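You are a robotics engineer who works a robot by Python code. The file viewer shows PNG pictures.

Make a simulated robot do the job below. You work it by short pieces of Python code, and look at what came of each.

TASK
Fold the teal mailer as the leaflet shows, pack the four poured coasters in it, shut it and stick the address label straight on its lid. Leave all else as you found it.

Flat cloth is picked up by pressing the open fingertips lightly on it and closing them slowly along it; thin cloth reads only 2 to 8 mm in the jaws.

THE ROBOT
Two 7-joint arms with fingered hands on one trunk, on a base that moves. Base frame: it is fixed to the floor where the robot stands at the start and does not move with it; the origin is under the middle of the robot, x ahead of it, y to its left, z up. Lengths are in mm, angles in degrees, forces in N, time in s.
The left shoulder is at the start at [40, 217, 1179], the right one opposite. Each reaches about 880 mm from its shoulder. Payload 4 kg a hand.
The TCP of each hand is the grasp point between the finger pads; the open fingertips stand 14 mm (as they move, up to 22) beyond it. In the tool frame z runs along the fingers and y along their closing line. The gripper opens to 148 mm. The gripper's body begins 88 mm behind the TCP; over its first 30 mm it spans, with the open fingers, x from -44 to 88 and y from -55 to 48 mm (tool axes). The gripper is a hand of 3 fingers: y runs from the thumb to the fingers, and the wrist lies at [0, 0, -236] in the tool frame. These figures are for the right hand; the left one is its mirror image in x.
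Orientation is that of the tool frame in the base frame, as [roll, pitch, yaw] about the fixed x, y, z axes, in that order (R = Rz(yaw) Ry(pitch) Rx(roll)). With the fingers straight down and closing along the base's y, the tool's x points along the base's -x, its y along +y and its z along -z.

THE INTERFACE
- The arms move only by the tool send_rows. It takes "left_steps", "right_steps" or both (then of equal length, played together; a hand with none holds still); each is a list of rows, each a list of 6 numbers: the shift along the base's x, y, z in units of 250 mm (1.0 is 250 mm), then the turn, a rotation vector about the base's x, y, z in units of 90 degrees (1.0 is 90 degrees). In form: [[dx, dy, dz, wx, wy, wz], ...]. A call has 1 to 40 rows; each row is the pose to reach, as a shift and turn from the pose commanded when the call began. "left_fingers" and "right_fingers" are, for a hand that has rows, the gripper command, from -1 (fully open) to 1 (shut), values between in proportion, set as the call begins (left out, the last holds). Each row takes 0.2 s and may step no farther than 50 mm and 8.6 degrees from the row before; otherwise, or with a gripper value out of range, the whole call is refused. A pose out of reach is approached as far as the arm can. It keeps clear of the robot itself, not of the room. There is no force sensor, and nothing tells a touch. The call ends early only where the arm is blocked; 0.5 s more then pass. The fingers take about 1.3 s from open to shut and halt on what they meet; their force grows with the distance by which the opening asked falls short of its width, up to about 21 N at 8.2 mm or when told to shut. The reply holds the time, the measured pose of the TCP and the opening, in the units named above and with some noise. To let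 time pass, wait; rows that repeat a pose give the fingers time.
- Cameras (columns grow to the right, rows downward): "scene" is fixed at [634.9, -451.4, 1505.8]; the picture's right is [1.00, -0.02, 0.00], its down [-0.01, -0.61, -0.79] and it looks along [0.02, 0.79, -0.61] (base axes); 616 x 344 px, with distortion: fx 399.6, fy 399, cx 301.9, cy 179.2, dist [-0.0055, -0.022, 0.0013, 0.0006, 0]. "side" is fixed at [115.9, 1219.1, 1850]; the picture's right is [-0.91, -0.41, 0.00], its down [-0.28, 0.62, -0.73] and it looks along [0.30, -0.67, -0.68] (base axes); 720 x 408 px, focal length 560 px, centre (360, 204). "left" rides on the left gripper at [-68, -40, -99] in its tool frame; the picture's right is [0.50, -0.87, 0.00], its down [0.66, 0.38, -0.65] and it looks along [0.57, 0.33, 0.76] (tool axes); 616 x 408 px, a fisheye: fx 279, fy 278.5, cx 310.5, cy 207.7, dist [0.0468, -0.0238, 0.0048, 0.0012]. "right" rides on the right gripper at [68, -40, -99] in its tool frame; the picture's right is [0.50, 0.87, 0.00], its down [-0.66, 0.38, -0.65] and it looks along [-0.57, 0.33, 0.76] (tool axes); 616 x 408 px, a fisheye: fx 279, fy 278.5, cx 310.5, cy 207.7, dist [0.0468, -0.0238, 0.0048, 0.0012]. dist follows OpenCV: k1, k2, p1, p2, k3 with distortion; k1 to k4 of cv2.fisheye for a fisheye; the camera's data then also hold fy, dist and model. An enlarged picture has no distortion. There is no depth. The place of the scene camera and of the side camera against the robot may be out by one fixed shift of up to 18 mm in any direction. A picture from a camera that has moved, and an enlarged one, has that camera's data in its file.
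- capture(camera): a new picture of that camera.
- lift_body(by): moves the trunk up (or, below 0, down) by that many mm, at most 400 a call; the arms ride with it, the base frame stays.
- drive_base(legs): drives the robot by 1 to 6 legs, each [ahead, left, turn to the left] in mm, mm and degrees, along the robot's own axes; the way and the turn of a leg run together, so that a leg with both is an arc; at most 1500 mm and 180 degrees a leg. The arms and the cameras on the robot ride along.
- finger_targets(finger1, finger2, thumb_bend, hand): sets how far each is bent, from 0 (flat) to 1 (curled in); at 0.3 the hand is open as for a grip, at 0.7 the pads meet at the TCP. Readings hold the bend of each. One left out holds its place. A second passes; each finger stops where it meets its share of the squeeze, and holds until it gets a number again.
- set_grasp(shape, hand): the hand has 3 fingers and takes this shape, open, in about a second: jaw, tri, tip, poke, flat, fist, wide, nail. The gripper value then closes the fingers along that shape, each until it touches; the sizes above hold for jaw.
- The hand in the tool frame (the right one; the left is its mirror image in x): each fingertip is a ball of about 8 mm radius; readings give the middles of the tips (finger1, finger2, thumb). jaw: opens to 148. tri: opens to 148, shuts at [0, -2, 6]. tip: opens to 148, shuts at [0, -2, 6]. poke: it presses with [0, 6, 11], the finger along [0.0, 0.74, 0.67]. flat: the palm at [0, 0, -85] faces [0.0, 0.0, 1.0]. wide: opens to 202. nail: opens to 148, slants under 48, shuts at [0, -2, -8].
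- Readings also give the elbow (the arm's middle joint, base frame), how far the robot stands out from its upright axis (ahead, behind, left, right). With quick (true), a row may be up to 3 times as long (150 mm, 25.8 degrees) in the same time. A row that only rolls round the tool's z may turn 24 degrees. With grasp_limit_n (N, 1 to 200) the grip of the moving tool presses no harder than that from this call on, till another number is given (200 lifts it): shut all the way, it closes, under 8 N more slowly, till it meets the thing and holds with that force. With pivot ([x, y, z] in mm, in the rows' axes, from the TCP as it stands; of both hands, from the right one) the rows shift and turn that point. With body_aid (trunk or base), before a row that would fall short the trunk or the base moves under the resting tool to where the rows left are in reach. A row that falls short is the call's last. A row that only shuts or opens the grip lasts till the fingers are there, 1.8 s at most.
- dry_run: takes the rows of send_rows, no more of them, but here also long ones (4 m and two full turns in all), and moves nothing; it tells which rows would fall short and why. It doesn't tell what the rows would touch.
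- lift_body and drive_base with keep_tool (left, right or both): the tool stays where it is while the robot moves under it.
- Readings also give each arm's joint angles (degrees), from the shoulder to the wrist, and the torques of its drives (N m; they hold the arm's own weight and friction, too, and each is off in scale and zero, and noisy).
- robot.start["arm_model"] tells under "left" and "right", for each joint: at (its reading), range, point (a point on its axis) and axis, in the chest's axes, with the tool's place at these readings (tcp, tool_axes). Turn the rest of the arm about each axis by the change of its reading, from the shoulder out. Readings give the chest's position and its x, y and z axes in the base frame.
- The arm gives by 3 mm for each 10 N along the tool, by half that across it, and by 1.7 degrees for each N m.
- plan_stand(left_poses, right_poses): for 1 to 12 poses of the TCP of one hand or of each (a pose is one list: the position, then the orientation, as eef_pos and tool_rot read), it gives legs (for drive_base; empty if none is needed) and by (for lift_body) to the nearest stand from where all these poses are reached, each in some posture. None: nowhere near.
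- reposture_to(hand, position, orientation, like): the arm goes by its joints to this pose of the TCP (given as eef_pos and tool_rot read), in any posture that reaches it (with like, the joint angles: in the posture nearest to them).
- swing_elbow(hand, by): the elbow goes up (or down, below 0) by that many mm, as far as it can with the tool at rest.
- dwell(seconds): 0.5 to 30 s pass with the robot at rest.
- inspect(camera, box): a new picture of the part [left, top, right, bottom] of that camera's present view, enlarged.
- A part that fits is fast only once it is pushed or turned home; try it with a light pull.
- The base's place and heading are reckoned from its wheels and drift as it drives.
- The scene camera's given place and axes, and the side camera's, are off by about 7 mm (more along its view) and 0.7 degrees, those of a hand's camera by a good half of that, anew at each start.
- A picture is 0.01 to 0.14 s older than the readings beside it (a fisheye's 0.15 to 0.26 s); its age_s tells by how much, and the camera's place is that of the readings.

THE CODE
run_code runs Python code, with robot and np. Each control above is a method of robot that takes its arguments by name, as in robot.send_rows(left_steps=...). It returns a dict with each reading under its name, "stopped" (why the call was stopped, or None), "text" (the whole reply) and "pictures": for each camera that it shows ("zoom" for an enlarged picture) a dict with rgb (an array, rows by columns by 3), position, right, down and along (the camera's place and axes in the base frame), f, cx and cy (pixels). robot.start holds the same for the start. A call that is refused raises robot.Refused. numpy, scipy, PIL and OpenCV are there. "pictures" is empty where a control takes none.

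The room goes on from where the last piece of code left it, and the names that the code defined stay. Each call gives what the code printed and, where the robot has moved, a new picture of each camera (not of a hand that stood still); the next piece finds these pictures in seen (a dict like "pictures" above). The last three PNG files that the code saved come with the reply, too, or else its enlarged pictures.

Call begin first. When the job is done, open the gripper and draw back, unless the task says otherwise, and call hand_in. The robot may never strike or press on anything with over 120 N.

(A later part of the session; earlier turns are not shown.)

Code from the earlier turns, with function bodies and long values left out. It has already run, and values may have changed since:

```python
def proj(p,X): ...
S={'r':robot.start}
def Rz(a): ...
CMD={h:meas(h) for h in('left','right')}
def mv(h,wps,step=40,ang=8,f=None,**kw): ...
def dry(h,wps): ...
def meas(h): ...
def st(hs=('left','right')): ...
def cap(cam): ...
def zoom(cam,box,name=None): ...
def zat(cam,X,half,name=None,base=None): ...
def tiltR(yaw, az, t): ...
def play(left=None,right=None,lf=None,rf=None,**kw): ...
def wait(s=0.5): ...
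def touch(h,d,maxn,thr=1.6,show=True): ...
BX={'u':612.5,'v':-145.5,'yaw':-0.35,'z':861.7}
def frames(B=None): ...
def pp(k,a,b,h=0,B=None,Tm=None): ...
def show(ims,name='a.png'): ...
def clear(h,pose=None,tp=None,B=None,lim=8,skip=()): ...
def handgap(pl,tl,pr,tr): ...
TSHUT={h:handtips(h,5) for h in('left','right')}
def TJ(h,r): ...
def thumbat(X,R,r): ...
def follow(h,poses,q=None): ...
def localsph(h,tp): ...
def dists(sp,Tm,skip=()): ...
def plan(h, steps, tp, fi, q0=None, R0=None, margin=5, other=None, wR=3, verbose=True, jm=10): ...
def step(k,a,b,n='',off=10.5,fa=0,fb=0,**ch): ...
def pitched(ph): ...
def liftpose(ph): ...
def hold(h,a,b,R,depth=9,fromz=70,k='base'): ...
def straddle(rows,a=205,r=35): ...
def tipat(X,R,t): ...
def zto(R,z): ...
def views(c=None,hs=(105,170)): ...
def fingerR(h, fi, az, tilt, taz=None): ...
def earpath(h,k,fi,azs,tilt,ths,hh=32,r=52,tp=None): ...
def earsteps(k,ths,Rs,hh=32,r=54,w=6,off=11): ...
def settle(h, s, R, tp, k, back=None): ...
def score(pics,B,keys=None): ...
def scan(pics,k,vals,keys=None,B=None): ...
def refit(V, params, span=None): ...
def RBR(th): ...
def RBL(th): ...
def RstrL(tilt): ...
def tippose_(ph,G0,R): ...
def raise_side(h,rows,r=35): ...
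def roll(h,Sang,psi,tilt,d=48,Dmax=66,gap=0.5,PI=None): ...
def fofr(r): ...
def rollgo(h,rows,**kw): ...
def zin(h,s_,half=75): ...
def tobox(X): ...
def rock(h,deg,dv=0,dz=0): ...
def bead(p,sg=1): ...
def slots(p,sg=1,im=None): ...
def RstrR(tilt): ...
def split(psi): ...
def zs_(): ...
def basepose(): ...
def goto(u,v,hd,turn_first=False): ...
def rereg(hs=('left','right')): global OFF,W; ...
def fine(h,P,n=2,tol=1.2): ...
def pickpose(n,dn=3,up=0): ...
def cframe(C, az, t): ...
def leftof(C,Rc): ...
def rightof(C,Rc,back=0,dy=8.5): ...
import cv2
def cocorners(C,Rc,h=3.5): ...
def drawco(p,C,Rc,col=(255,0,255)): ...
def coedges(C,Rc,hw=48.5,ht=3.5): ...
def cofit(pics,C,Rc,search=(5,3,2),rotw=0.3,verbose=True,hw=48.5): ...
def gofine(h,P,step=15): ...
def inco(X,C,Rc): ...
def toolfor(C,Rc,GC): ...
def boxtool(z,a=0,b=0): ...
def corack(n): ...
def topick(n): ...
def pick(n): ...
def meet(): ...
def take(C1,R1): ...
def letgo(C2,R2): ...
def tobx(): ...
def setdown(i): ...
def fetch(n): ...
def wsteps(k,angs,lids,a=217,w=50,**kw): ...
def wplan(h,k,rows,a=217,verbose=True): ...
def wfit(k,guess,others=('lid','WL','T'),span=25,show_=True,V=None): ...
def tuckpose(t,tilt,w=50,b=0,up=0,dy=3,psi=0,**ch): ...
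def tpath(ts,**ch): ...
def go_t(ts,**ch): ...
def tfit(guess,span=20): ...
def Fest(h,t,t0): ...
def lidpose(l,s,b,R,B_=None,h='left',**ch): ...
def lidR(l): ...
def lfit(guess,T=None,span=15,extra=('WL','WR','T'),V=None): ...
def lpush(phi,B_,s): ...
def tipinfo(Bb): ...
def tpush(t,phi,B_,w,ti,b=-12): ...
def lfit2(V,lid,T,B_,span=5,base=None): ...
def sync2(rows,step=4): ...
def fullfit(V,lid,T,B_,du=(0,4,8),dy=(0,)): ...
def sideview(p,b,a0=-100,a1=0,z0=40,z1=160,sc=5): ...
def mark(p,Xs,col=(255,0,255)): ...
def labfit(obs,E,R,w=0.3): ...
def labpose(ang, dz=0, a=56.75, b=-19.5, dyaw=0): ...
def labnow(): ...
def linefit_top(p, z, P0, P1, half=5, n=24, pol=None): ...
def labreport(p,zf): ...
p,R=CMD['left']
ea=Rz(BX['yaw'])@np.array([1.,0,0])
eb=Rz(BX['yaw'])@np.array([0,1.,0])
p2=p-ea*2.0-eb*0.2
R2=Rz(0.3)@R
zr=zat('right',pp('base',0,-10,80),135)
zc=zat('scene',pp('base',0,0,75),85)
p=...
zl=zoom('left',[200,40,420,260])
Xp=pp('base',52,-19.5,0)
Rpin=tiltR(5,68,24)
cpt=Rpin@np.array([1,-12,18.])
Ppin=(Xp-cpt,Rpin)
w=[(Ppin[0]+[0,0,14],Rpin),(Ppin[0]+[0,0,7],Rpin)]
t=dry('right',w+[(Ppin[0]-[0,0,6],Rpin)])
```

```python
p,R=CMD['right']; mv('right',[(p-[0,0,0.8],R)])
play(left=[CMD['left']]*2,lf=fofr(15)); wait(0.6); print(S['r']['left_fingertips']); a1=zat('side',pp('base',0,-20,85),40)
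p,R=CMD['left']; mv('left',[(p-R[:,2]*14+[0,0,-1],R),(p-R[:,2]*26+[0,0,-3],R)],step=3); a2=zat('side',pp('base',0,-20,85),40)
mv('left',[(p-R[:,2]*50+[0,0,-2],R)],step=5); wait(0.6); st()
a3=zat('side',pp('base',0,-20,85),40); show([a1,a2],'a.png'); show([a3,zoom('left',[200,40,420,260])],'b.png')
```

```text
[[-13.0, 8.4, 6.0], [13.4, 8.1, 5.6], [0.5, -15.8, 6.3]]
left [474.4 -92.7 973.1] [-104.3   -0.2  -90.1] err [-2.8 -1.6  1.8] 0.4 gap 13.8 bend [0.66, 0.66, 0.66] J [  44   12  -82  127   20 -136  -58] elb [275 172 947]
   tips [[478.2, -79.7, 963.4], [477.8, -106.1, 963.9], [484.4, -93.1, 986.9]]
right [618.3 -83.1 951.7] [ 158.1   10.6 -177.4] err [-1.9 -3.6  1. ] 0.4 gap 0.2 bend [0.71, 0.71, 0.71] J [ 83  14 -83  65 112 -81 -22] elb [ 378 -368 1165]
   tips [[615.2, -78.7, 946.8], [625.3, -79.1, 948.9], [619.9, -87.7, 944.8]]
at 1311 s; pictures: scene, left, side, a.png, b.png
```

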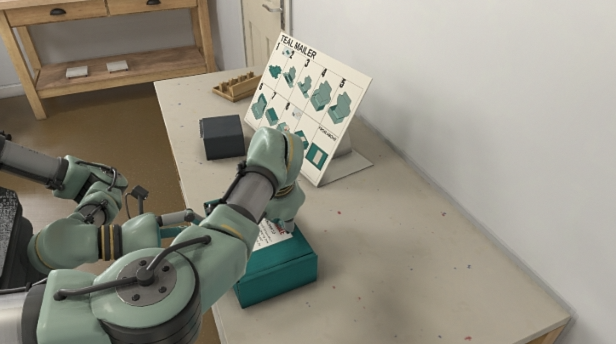

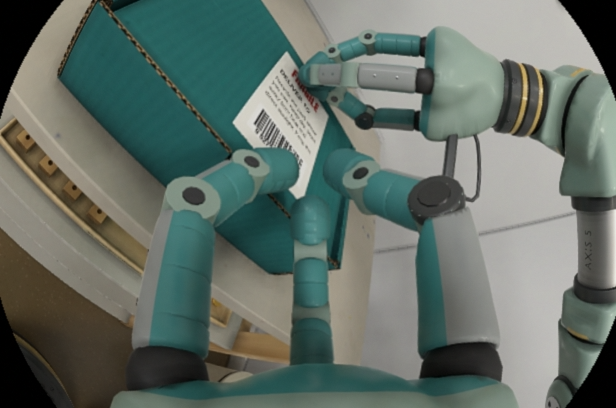

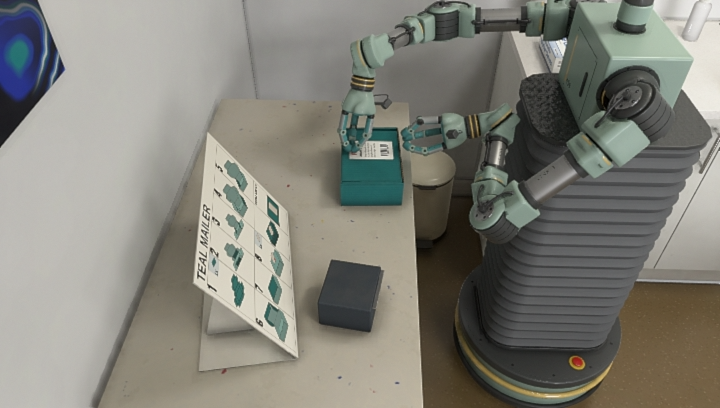

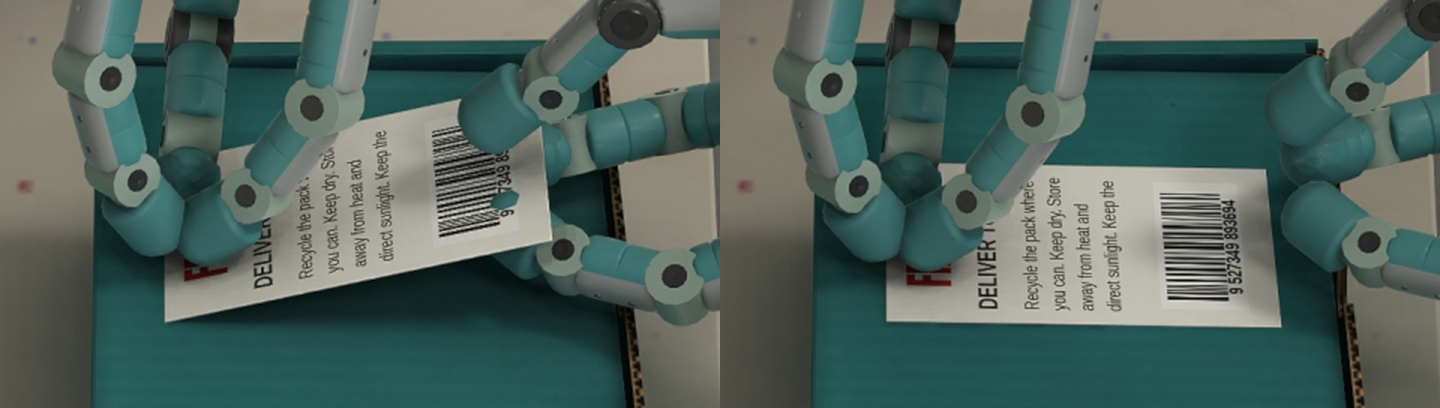

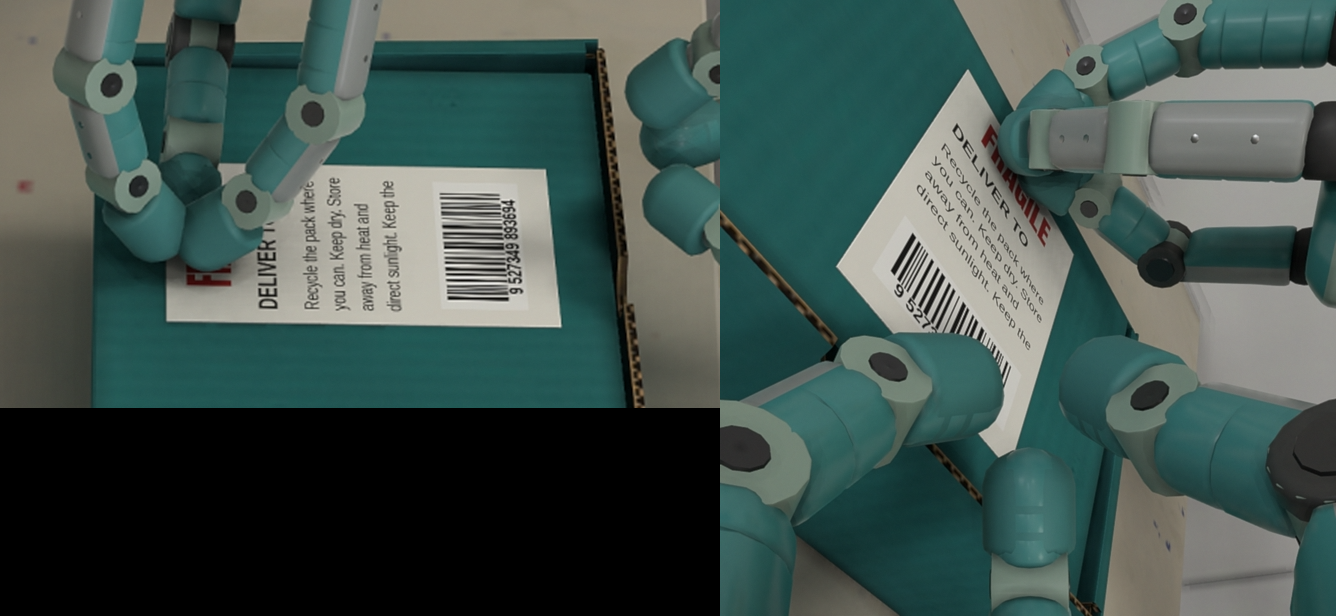

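```python
p,R=CMD['left']; mv('left',[(p+[5,20,30],R),((515,60,1030),tiltR(88,-2,78)),((520,220,1030),tiltR(86,-4,80))],step=25,ang=5); st('left')
p,R=CMD['right']; mv('right',[(p+[0,0,12],R)],step=4); mv('right',[(p+[-5,-10,70],R)],step=20); mv('right',[((575,-105,1070),tiltR(-25,20,0))],f=-1); wait(1.0)
def lidz(a): return 935.8-(76.3-np.asarray(a))*0.030
def labcheck(ps):
    for p in ps:
        print(p['cam'])
        for nm,A,B_ in[('far',(56.7,-52),(56.7,13)),('near',(-56.7,-52),(-56.7,13)),('right',(-50,-57.5),(50,-57.5)),('left',(-50,18.5),(50,18.5))]: print('  label',nm,linefit_top(p,lambda a:lidz(a)+0.4,A,B_))
        print('  lid back',linefit_top(p,935.5,(77,-95),(77,95),half=7)); print('  slit right',linefit_top(p,lambda a:lidz(a),(-60,-109),(70,-109),half=5,pol='dark')); print('  slit left',linefit_top(p,lambda a:lidz(a),(-60,109),(70,109),half=5,pol='dark'))
def topview(p,sc=3):
    Rb,tb=frames()['base']; A,B_=np.meshgrid(np.arange(95,-95,-1/sc),np.arange(135,-135,-1/sc),indexing='ij'); X=np.stack([A,B_,lidz(A)-tb[2]],-1).reshape(-1,3)@Rb.T+tb
    uv=proj(p,X).astype(np.float32).reshape(*A.shape,2); return cv2.remap(np.ascontiguousarray(p['rgb']),uv[...,0],uv[...,1],cv2.INTER_CUBIC)
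Rr=cap('right'); zr=zat('right',pp('base',0,0,75),165); zs=zat('side',pp('base',0,0,75),68)
labcheck([zr,zs]); show([topview(zr)],'a.png'); show([topview(zs)],'b.png')
```

```text
left [ 516.4  216.6 1031.5] [-100.2   -0.3  -94.1] err [-3.6 -3.4  1.5] 0.4 gap 13.9 bend [0.66, 0.66, 0.66] J [ 58  73 -83 136   1 -69 -65] elb [ 135  465 1133]
   tips [[521.9, 229.5, 1023.1], [519.5, 202.9, 1022.6], [525.3, 215.6, 1045.9]]
right
  label far {'mid': [57.0, -19.5], 'ang': 0.28, 'res': 0.16}
  label near {'mid': [-57.4, -19.5], 'ang': 0.37, 'res': 0.07}
  label right {'mid': [0.0, -58.6], 'ang': 0.35, 'res': 0.07}
  label left {'mid': [0.0, 17.8], 'ang': 0.49, 'res': 0.05}
  lid back {'mid': [77.2, 0.0], 'ang': 0.13, 'res': 0.2}
  slit right {'mid': [5.0, -110.4], 'ang': -0.09, 'res': 0.06}
  slit left {'mid': [5.0, 107.9], 'ang': 0.34, 'res': 0.08}
side
  label far {'mid': [57.8, -19.5], 'ang': -0.01, 'res': 0.02}
  label near {'mid': [-56.0, -19.5], 'ang': 0.14, 'res': 0.06}
  label right {'mid': [0.0, -58.0], 'ang': -0.41, 'res': 0.19}
  label left {'mid': [0.0, 18.3], 'ang': -0.41, 'res': 0.2}
  lid back {'mid': [78.6, 0.0], 'ang': 0.46, 'res': 0.23}
  slit right {'mid': [5.0, -109.2], 'ang': -0.41, 'res': 0.14}
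  slit left {'mid': [5.0, 106.7], 'ang': 1.84, 'res': 0.15}
at 1320 s; pictures: scene, right, left, side, a.png, b.png
```

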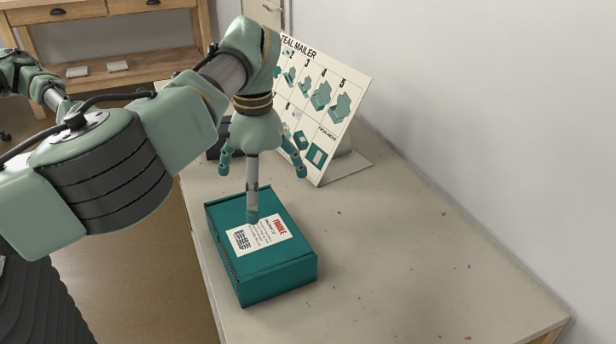

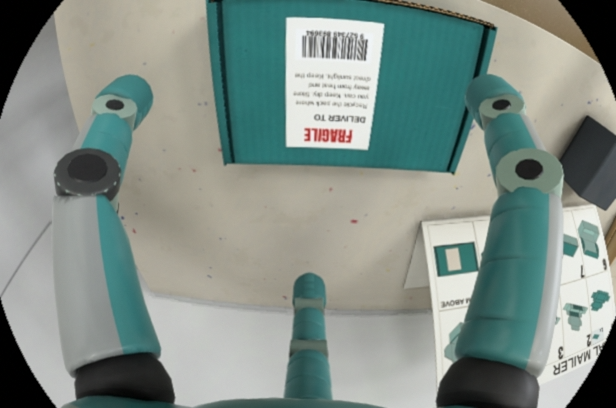

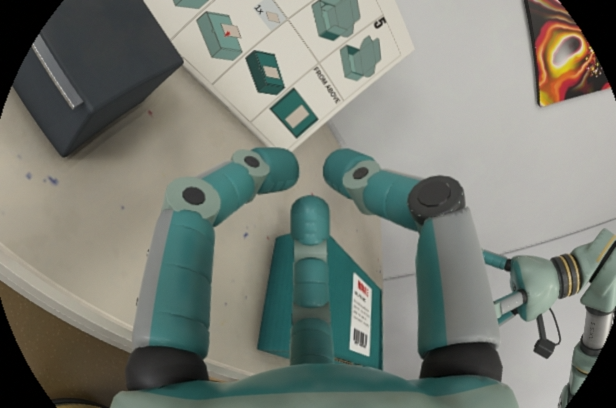

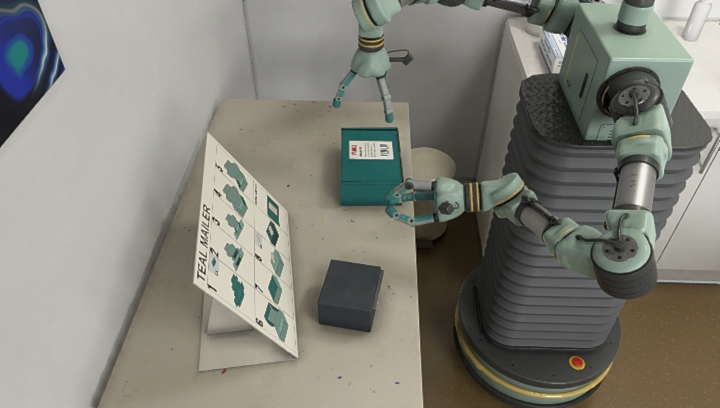

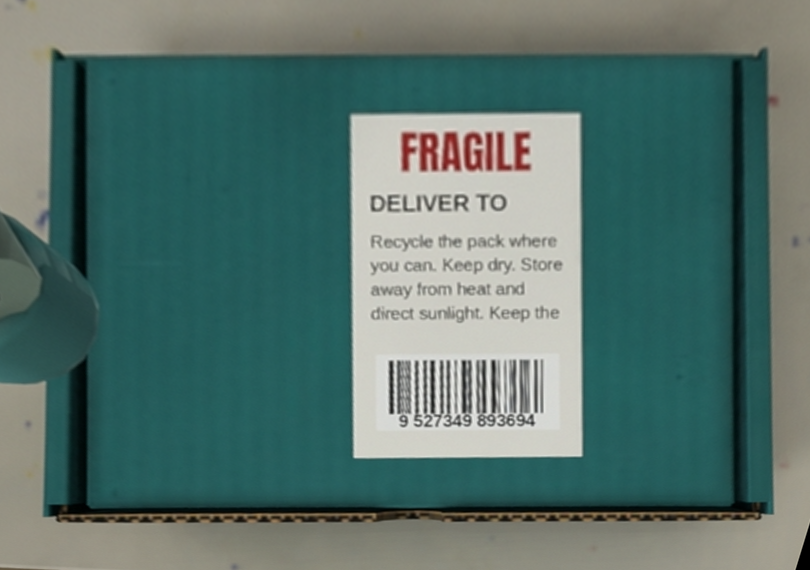

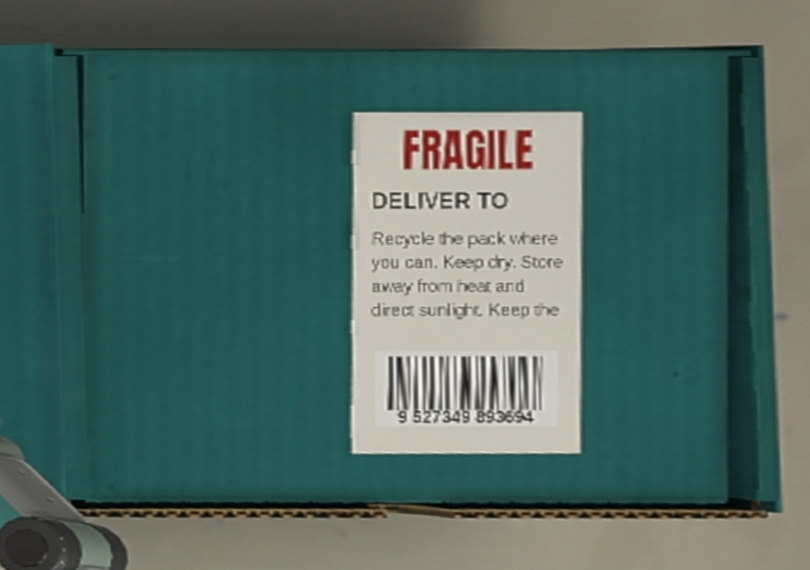

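```python
play(right=[CMD['right']]*2,rf=1); wait(0.5)
Rp=tiltR(-10,45,12); cp=Rp@np.array([0,-4,18.])
def pressat(a,b,thr=5):
    X=pp('base',a,b,0); X[2]=float(lidz(a)); P=X-cp
    mv('right',[(P+[0,0,14],Rp)],step=25); mv('right',[(P+[0,0,2],Rp)],step=6)
    hit=touch('right',[0,0,-2],8,thr=thr,show=False); wait(0.6); m=meas('right')[0]
    print((a,b),hit,'z',round(m[2],1),'over',round(m[2]-CMD['right'][0][2],1))
    mv('right',[(P+[0,0,14],Rp)],step=8)
mv('right',[(pp('base',0,-19.5,130),Rp)],step=25)
for a,b in[(0,-19.5),(44,6),(44,-19.5),(44,-45),(0,-45),(-44,-45),(-44,-19.5),(-44,6),(0,6),(22,-19.5),(-22,-19.5)]: pressat(a,b)
p,R=CMD['right']; mv('right',[(p+[0,0,50],R),((575,-105,1070),tiltR(-25,20,0))],step=25); play(right=[CMD['right']]*2,rf=-1); wait(1.0)
zr=zat('right',pp('base',0,0,75),165); labcheck([zr]); show([topview(zr)],'a.png')
```

```text
(0, -19.5) True z 951.0 over 11.2
(44, 6) True z 951.3 over 8.2
(44, -19.5) True z 951.0 over 7.9
(44, -45) True z 951.7 over 8.6
(0, -45) True z 950.4 over 8.6
(-44, -45) True z 947.8 over 7.3
(-44, -19.5) True z 947.0 over 6.5
(-44, 6) True z 947.5 over 7.0
(0, 6) True z 949.6 over 7.8
(22, -19.5) True z 950.5 over 10.0
(-22, -19.5) True z 948.8 over 7.7
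right
  label far {'mid': [56.6, -19.5], 'ang': 0.41, 'res': 0.13}
  label near {'mid': [-57.5, -19.5], 'ang': 0.32, 'res': 0.08}
  label right {'mid': [0.0, -60.0], 'ang': 0.21, 'res': 0.05}
  label left {'mid': [0.0, 16.2], 'ang': 0.38, 'res': 0.1}
  lid back {'mid': [76.7, 0.0], 'ang': 0.05, 'res': 0.22}
  slit right {'mid': [5.0, -111.7], 'ang': -0.2, 'res': 0.06}
  slit left {'mid': [5.0, 106.0], 'ang': 0.26, 'res': 0.05}
at 1402 s; pictures: scene, side, a.png
```

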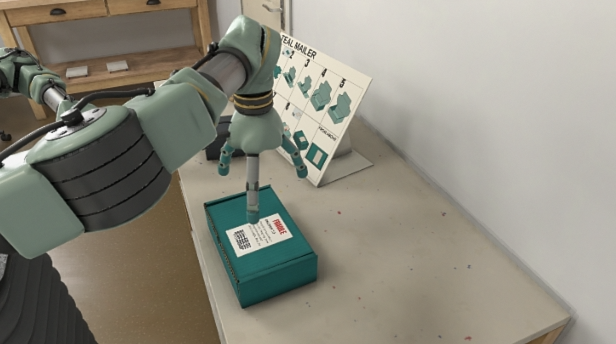

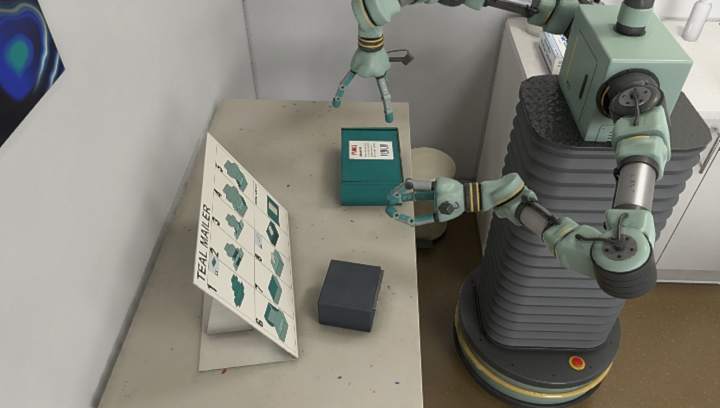

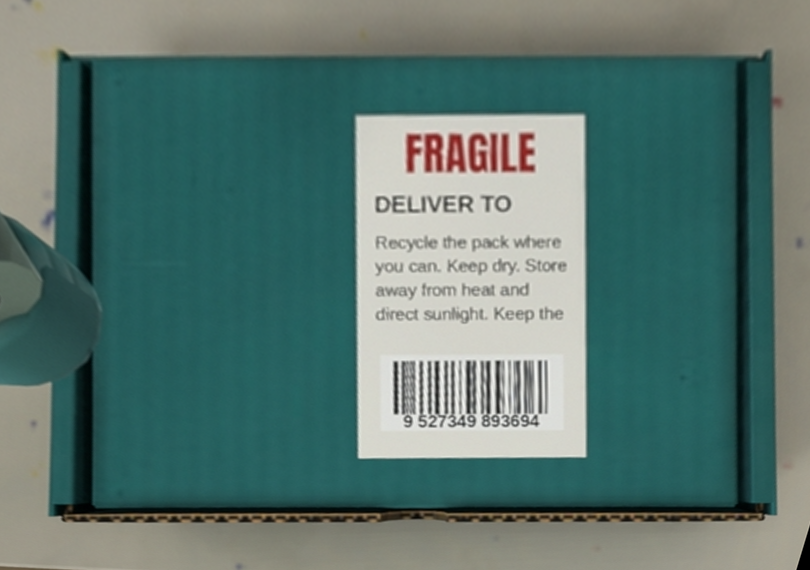

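```python
play(right=[CMD['right']]*2,rf=1); wait(0.5)
X=pp('base',-4,-19.5,0); X[2]=float(lidz(0)); P=X-cp
mv('right',[(P+[0,0,40],Rp),(P+[0,0,14],Rp)],step=25); mv('right',[(P+[0,0,2],Rp)],step=6)
print(touch('right',[0,0,-1.3],9,thr=1.6,show=False)); p,R=CMD['right']; m0=meas('right')[0]
s0=zat('side',pp('base',0,-20,75),45)
mv('right',[(p+ea*10,R)],step=1.5); print(meas('right')[0]-m0, meas('right')[0]-CMD['right'][0])
s1=zat('side',pp('base',0,-20,75),45)
mv('right',[(p+ea*10+[0,0,14],R)],step=5); mv('right',[(p+[0,0,60],R),((575,-105,1070),tiltR(-25,20,0))],step=25); play(right=[CMD['right']]*2,rf=-1); wait(1.0)
zr=zat('right',pp('base',0,0,75),165); labcheck([zr]); show([topview(zr)],'a.png'); show([s0,s1],'b.png')
```

```text
True
[9.8 0.  0.9] [-2.4 -2.8  3.8]
right
  label far {'mid': [57.6, -19.5], 'ang': 0.34, 'res': 0.14}
  label near {'mid': [-57.1, -19.5], 'ang': 0.47, 'res': 0.07}
  label right {'mid': [0.0, -60.1], 'ang': 0.27, 'res': 0.06}
  label left {'mid': [0.0, 16.5], 'ang': 0.47, 'res': 0.06}
  lid back {'mid': [77.9, 0.0], 'ang': 0.22, 'res': 0.17}
  slit right {'mid': [5.0, -112.0], 'ang': -0.12, 'res': 0.07}
  slit left {'mid': [5.0, 107.0], 'ang': 0.34, 'res': 0.08}
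at 1420 s; pictures: scene, side, a.png, b.png
```

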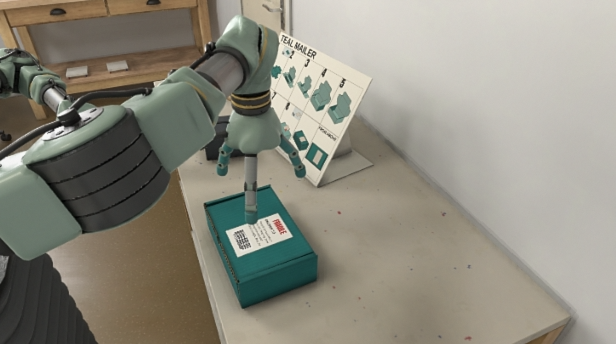

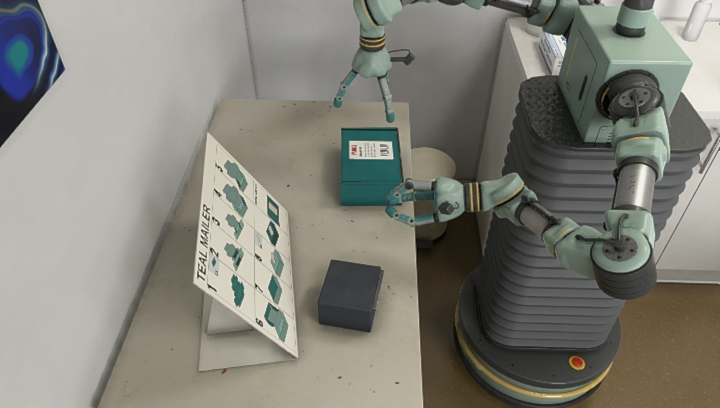

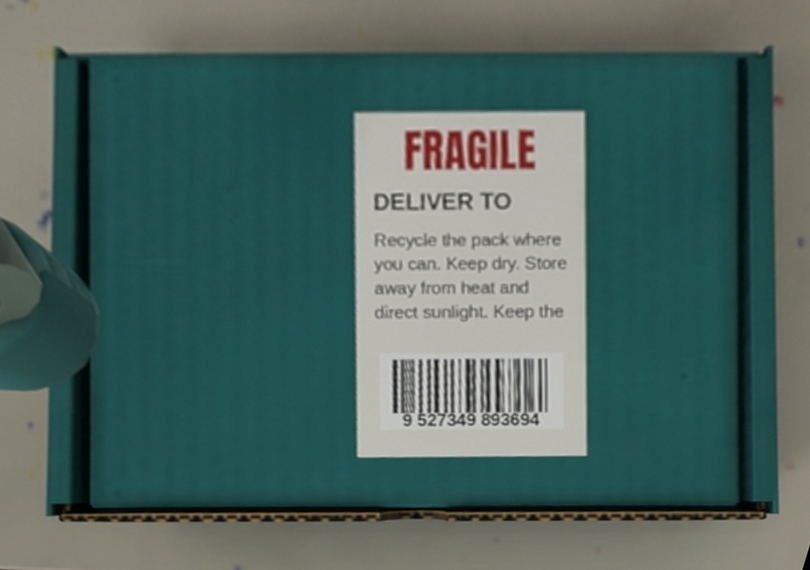

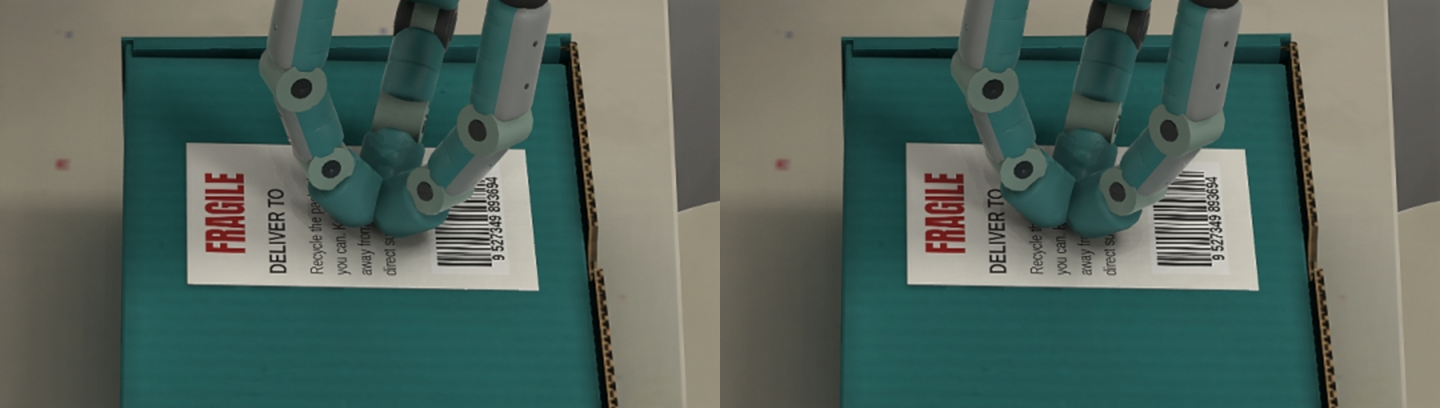

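```python
mv('right',[((470,-230,1090),tiltR(-20,30,15)),((400,-300,1100),tiltR(-15,30,15))],step=30)
p,R=CMD['left']; mv('left',[((480,330,1080),tiltR(84,-6,82)),((430,400,1090),tiltR(82,-8,82))],step=25,ang=5); play(left=[CMD['left']]*2,lf=-1,grasp_limit_n=200); st()
z0=zat('scene',pp('base',0,0,50),85); wait(20); z1=zat('scene',pp('base',0,0,50),85)
print('change over 20 s',np.abs(cv2.GaussianBlur(z0['rgb'].astype(float),(0,0),2)-cv2.GaussianBlur(z1['rgb'].astype(float),(0,0),2)).mean().round(2))
zs=zat('side',pp('base',0,0,50),70); zr=zat('right',pp('base',0,0,50),90)
show([z1,zs],'a.png'); show([zr],'b.png')
p0=robot.start['pictures']; show([np.vstack([p0['scene']['rgb'],cap('scene')['rgb']]),np.vstack([p0['side']['rgb'],cap('side')['rgb']])],'c.png')
```

```text
left [ 424.4  398.6 1091.3] [-97.7  -0.4 -97.7] err [-5.6 -1.4  1.3] 0.6 gap 146.7 bend [0.3, 0.3, 0.31] J [ 76 109 -96 125 -52 -16 -35] elb [ -69  479 1218]
   tips [[433.3, 468.5, 1049.9], [415.1, 328.0, 1050.6], [440.8, 397.0, 1172.3]]
right [ 396.9 -302.3 1102.6] [169.1  10.4 164.1] err [-3.1 -2.3  2.6] 0.3 gap 147.3 bend [0.3, 0.3, 0.3] J [117  54 -96 127 132 -99  28] elb [ 233 -589 1300]
   tips [[341.2, -242.8, 1091.5], [474.5, -281.2, 1117.4], [379.1, -380.1, 1082.5]]
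change over 20 s 0.21
at 1446 s; pictures: scene, right, left, side, a.png, b.png, c.png
```

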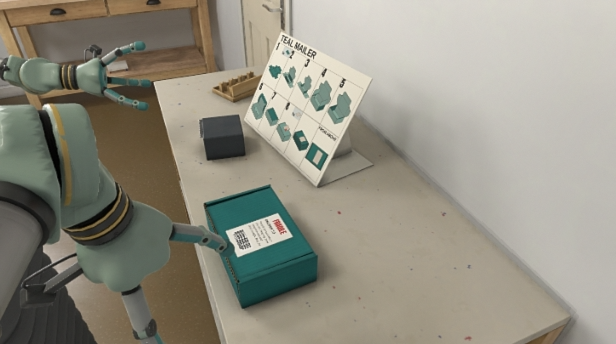

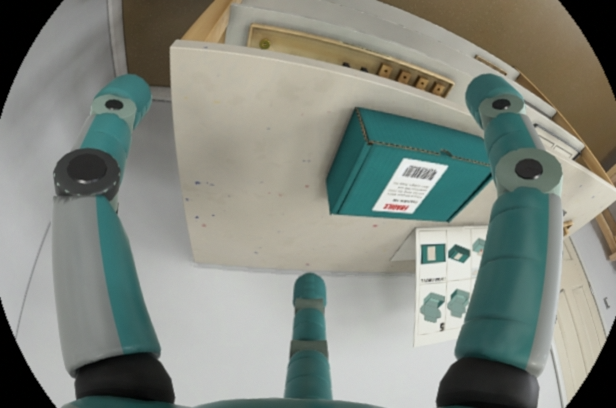

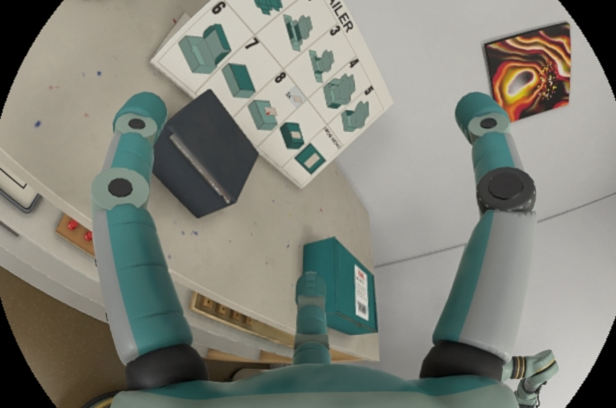

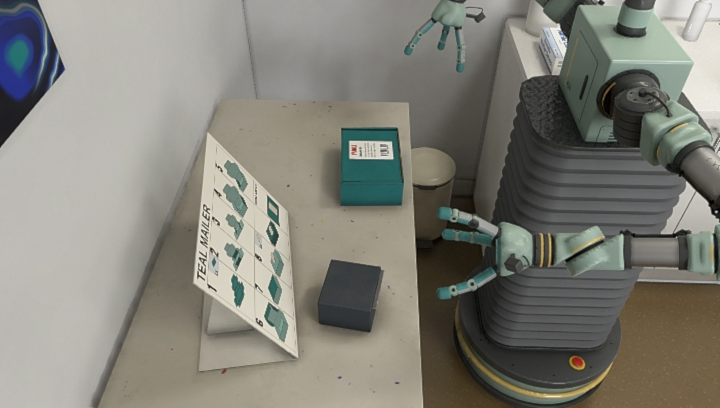

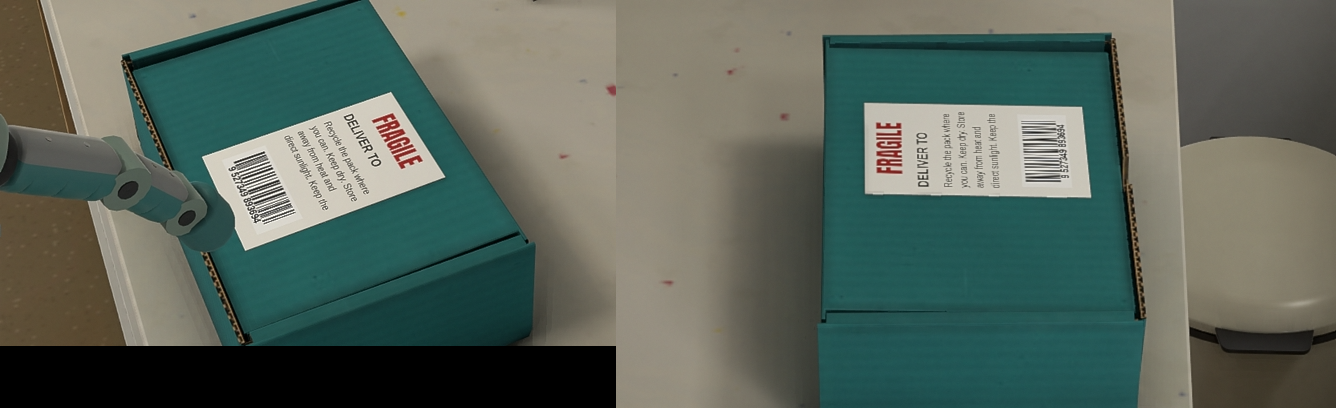

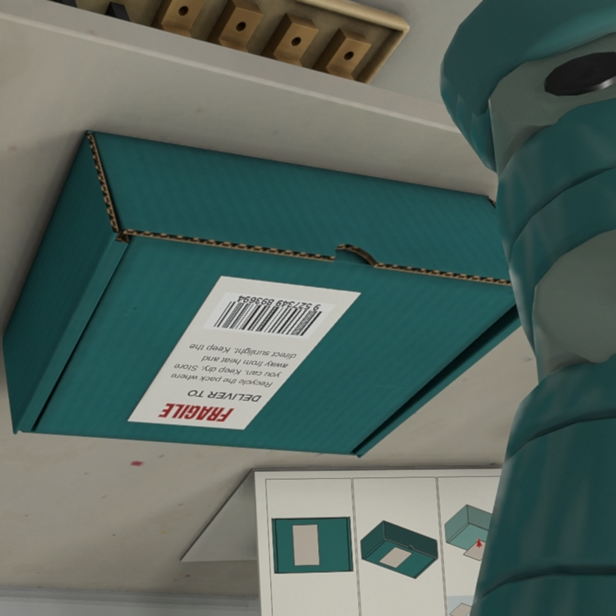

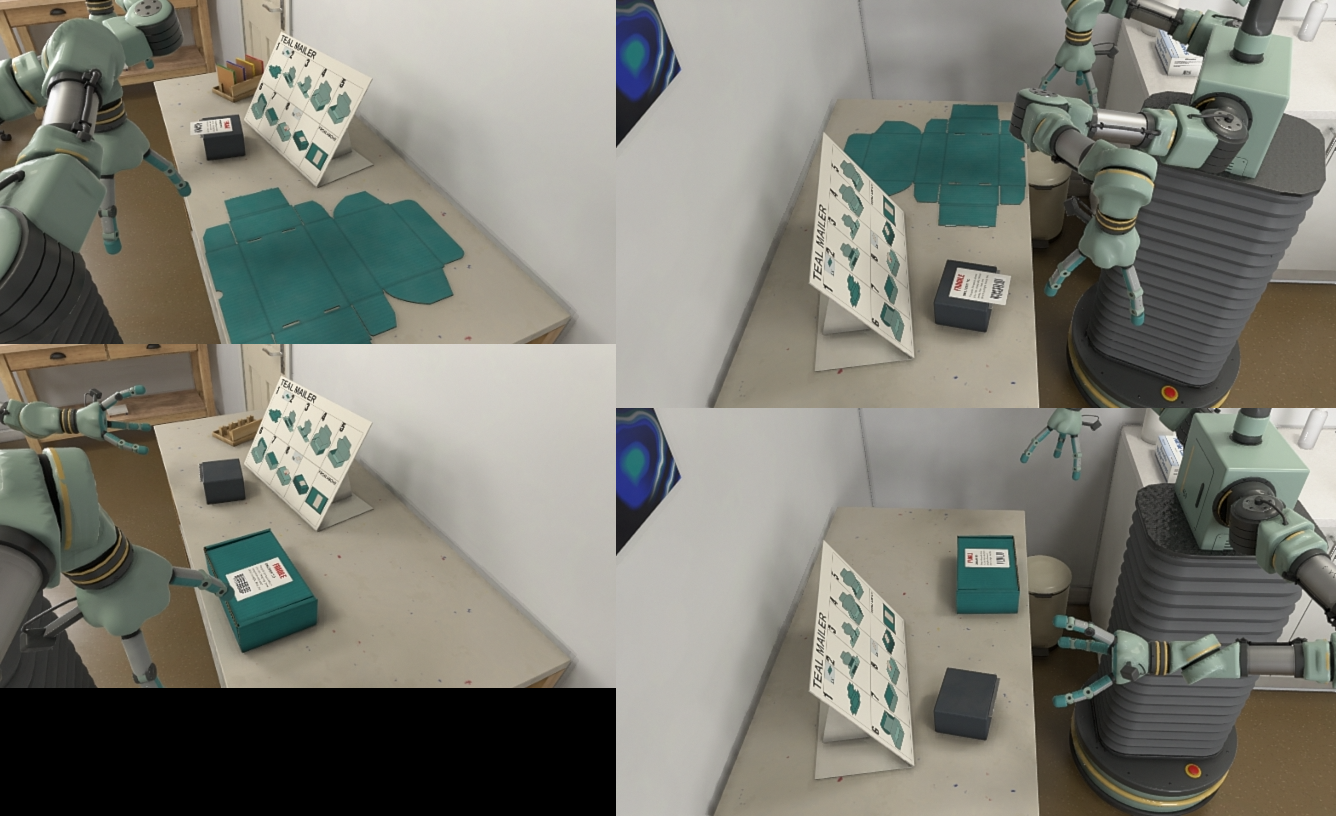

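```python
from PIL import Image
r1 = robot.capture(camera="scene")
r2 = robot.capture(camera="side")
a = r1["pictures"]["scene"]["rgb"]; b = r2["pictures"]["side"]["rgb"]
Image.fromarray(np.asarray(a).astype(np.uint8)).resize((1232,688), Image.LANCZOS).save("final_scene.png")
Image.fromarray(np.asarray(b).astype(np.uint8)).resize((1440,816), Image.LANCZOS).save("final_side.png")
print(r2["text"][:1500])
```

```text
taken
at 1446 s; pictures: final_scene.png, final_side.png
```

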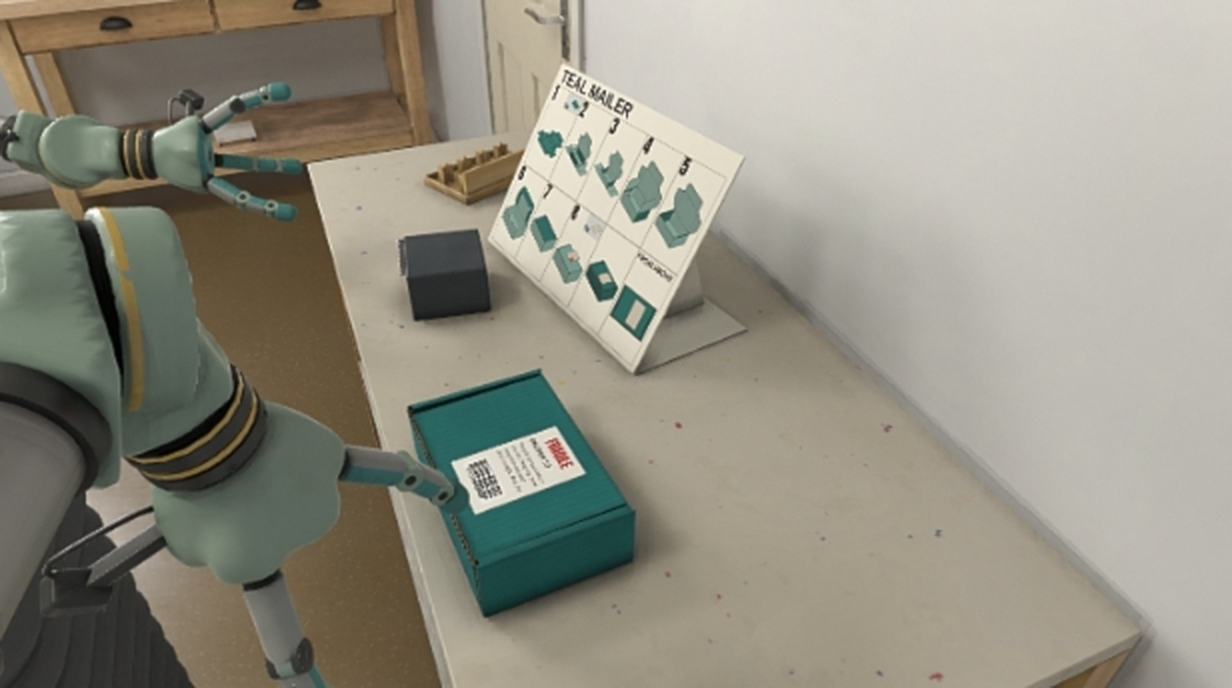

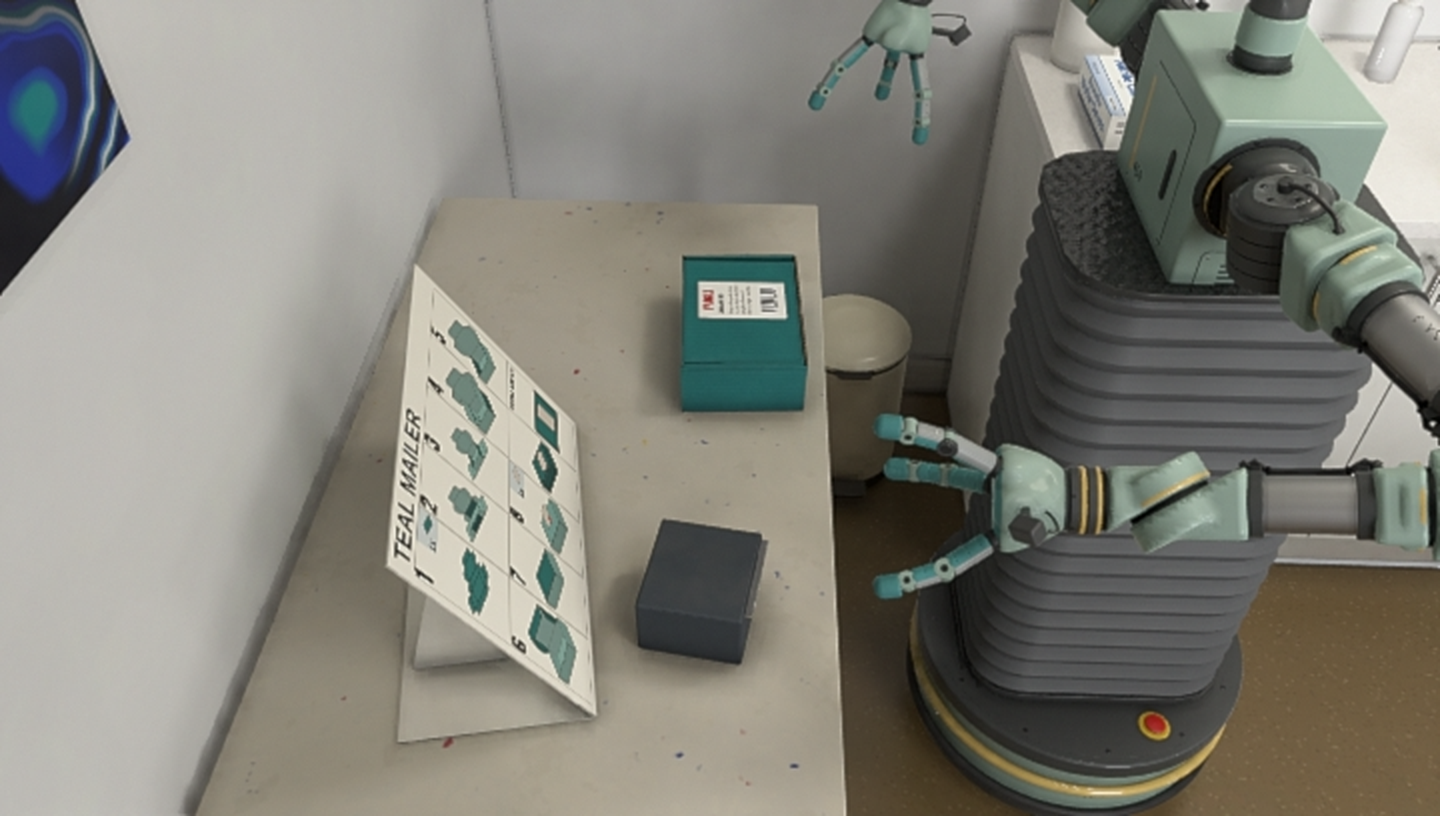

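Request:
hand_in()

```text
Handed in.
```

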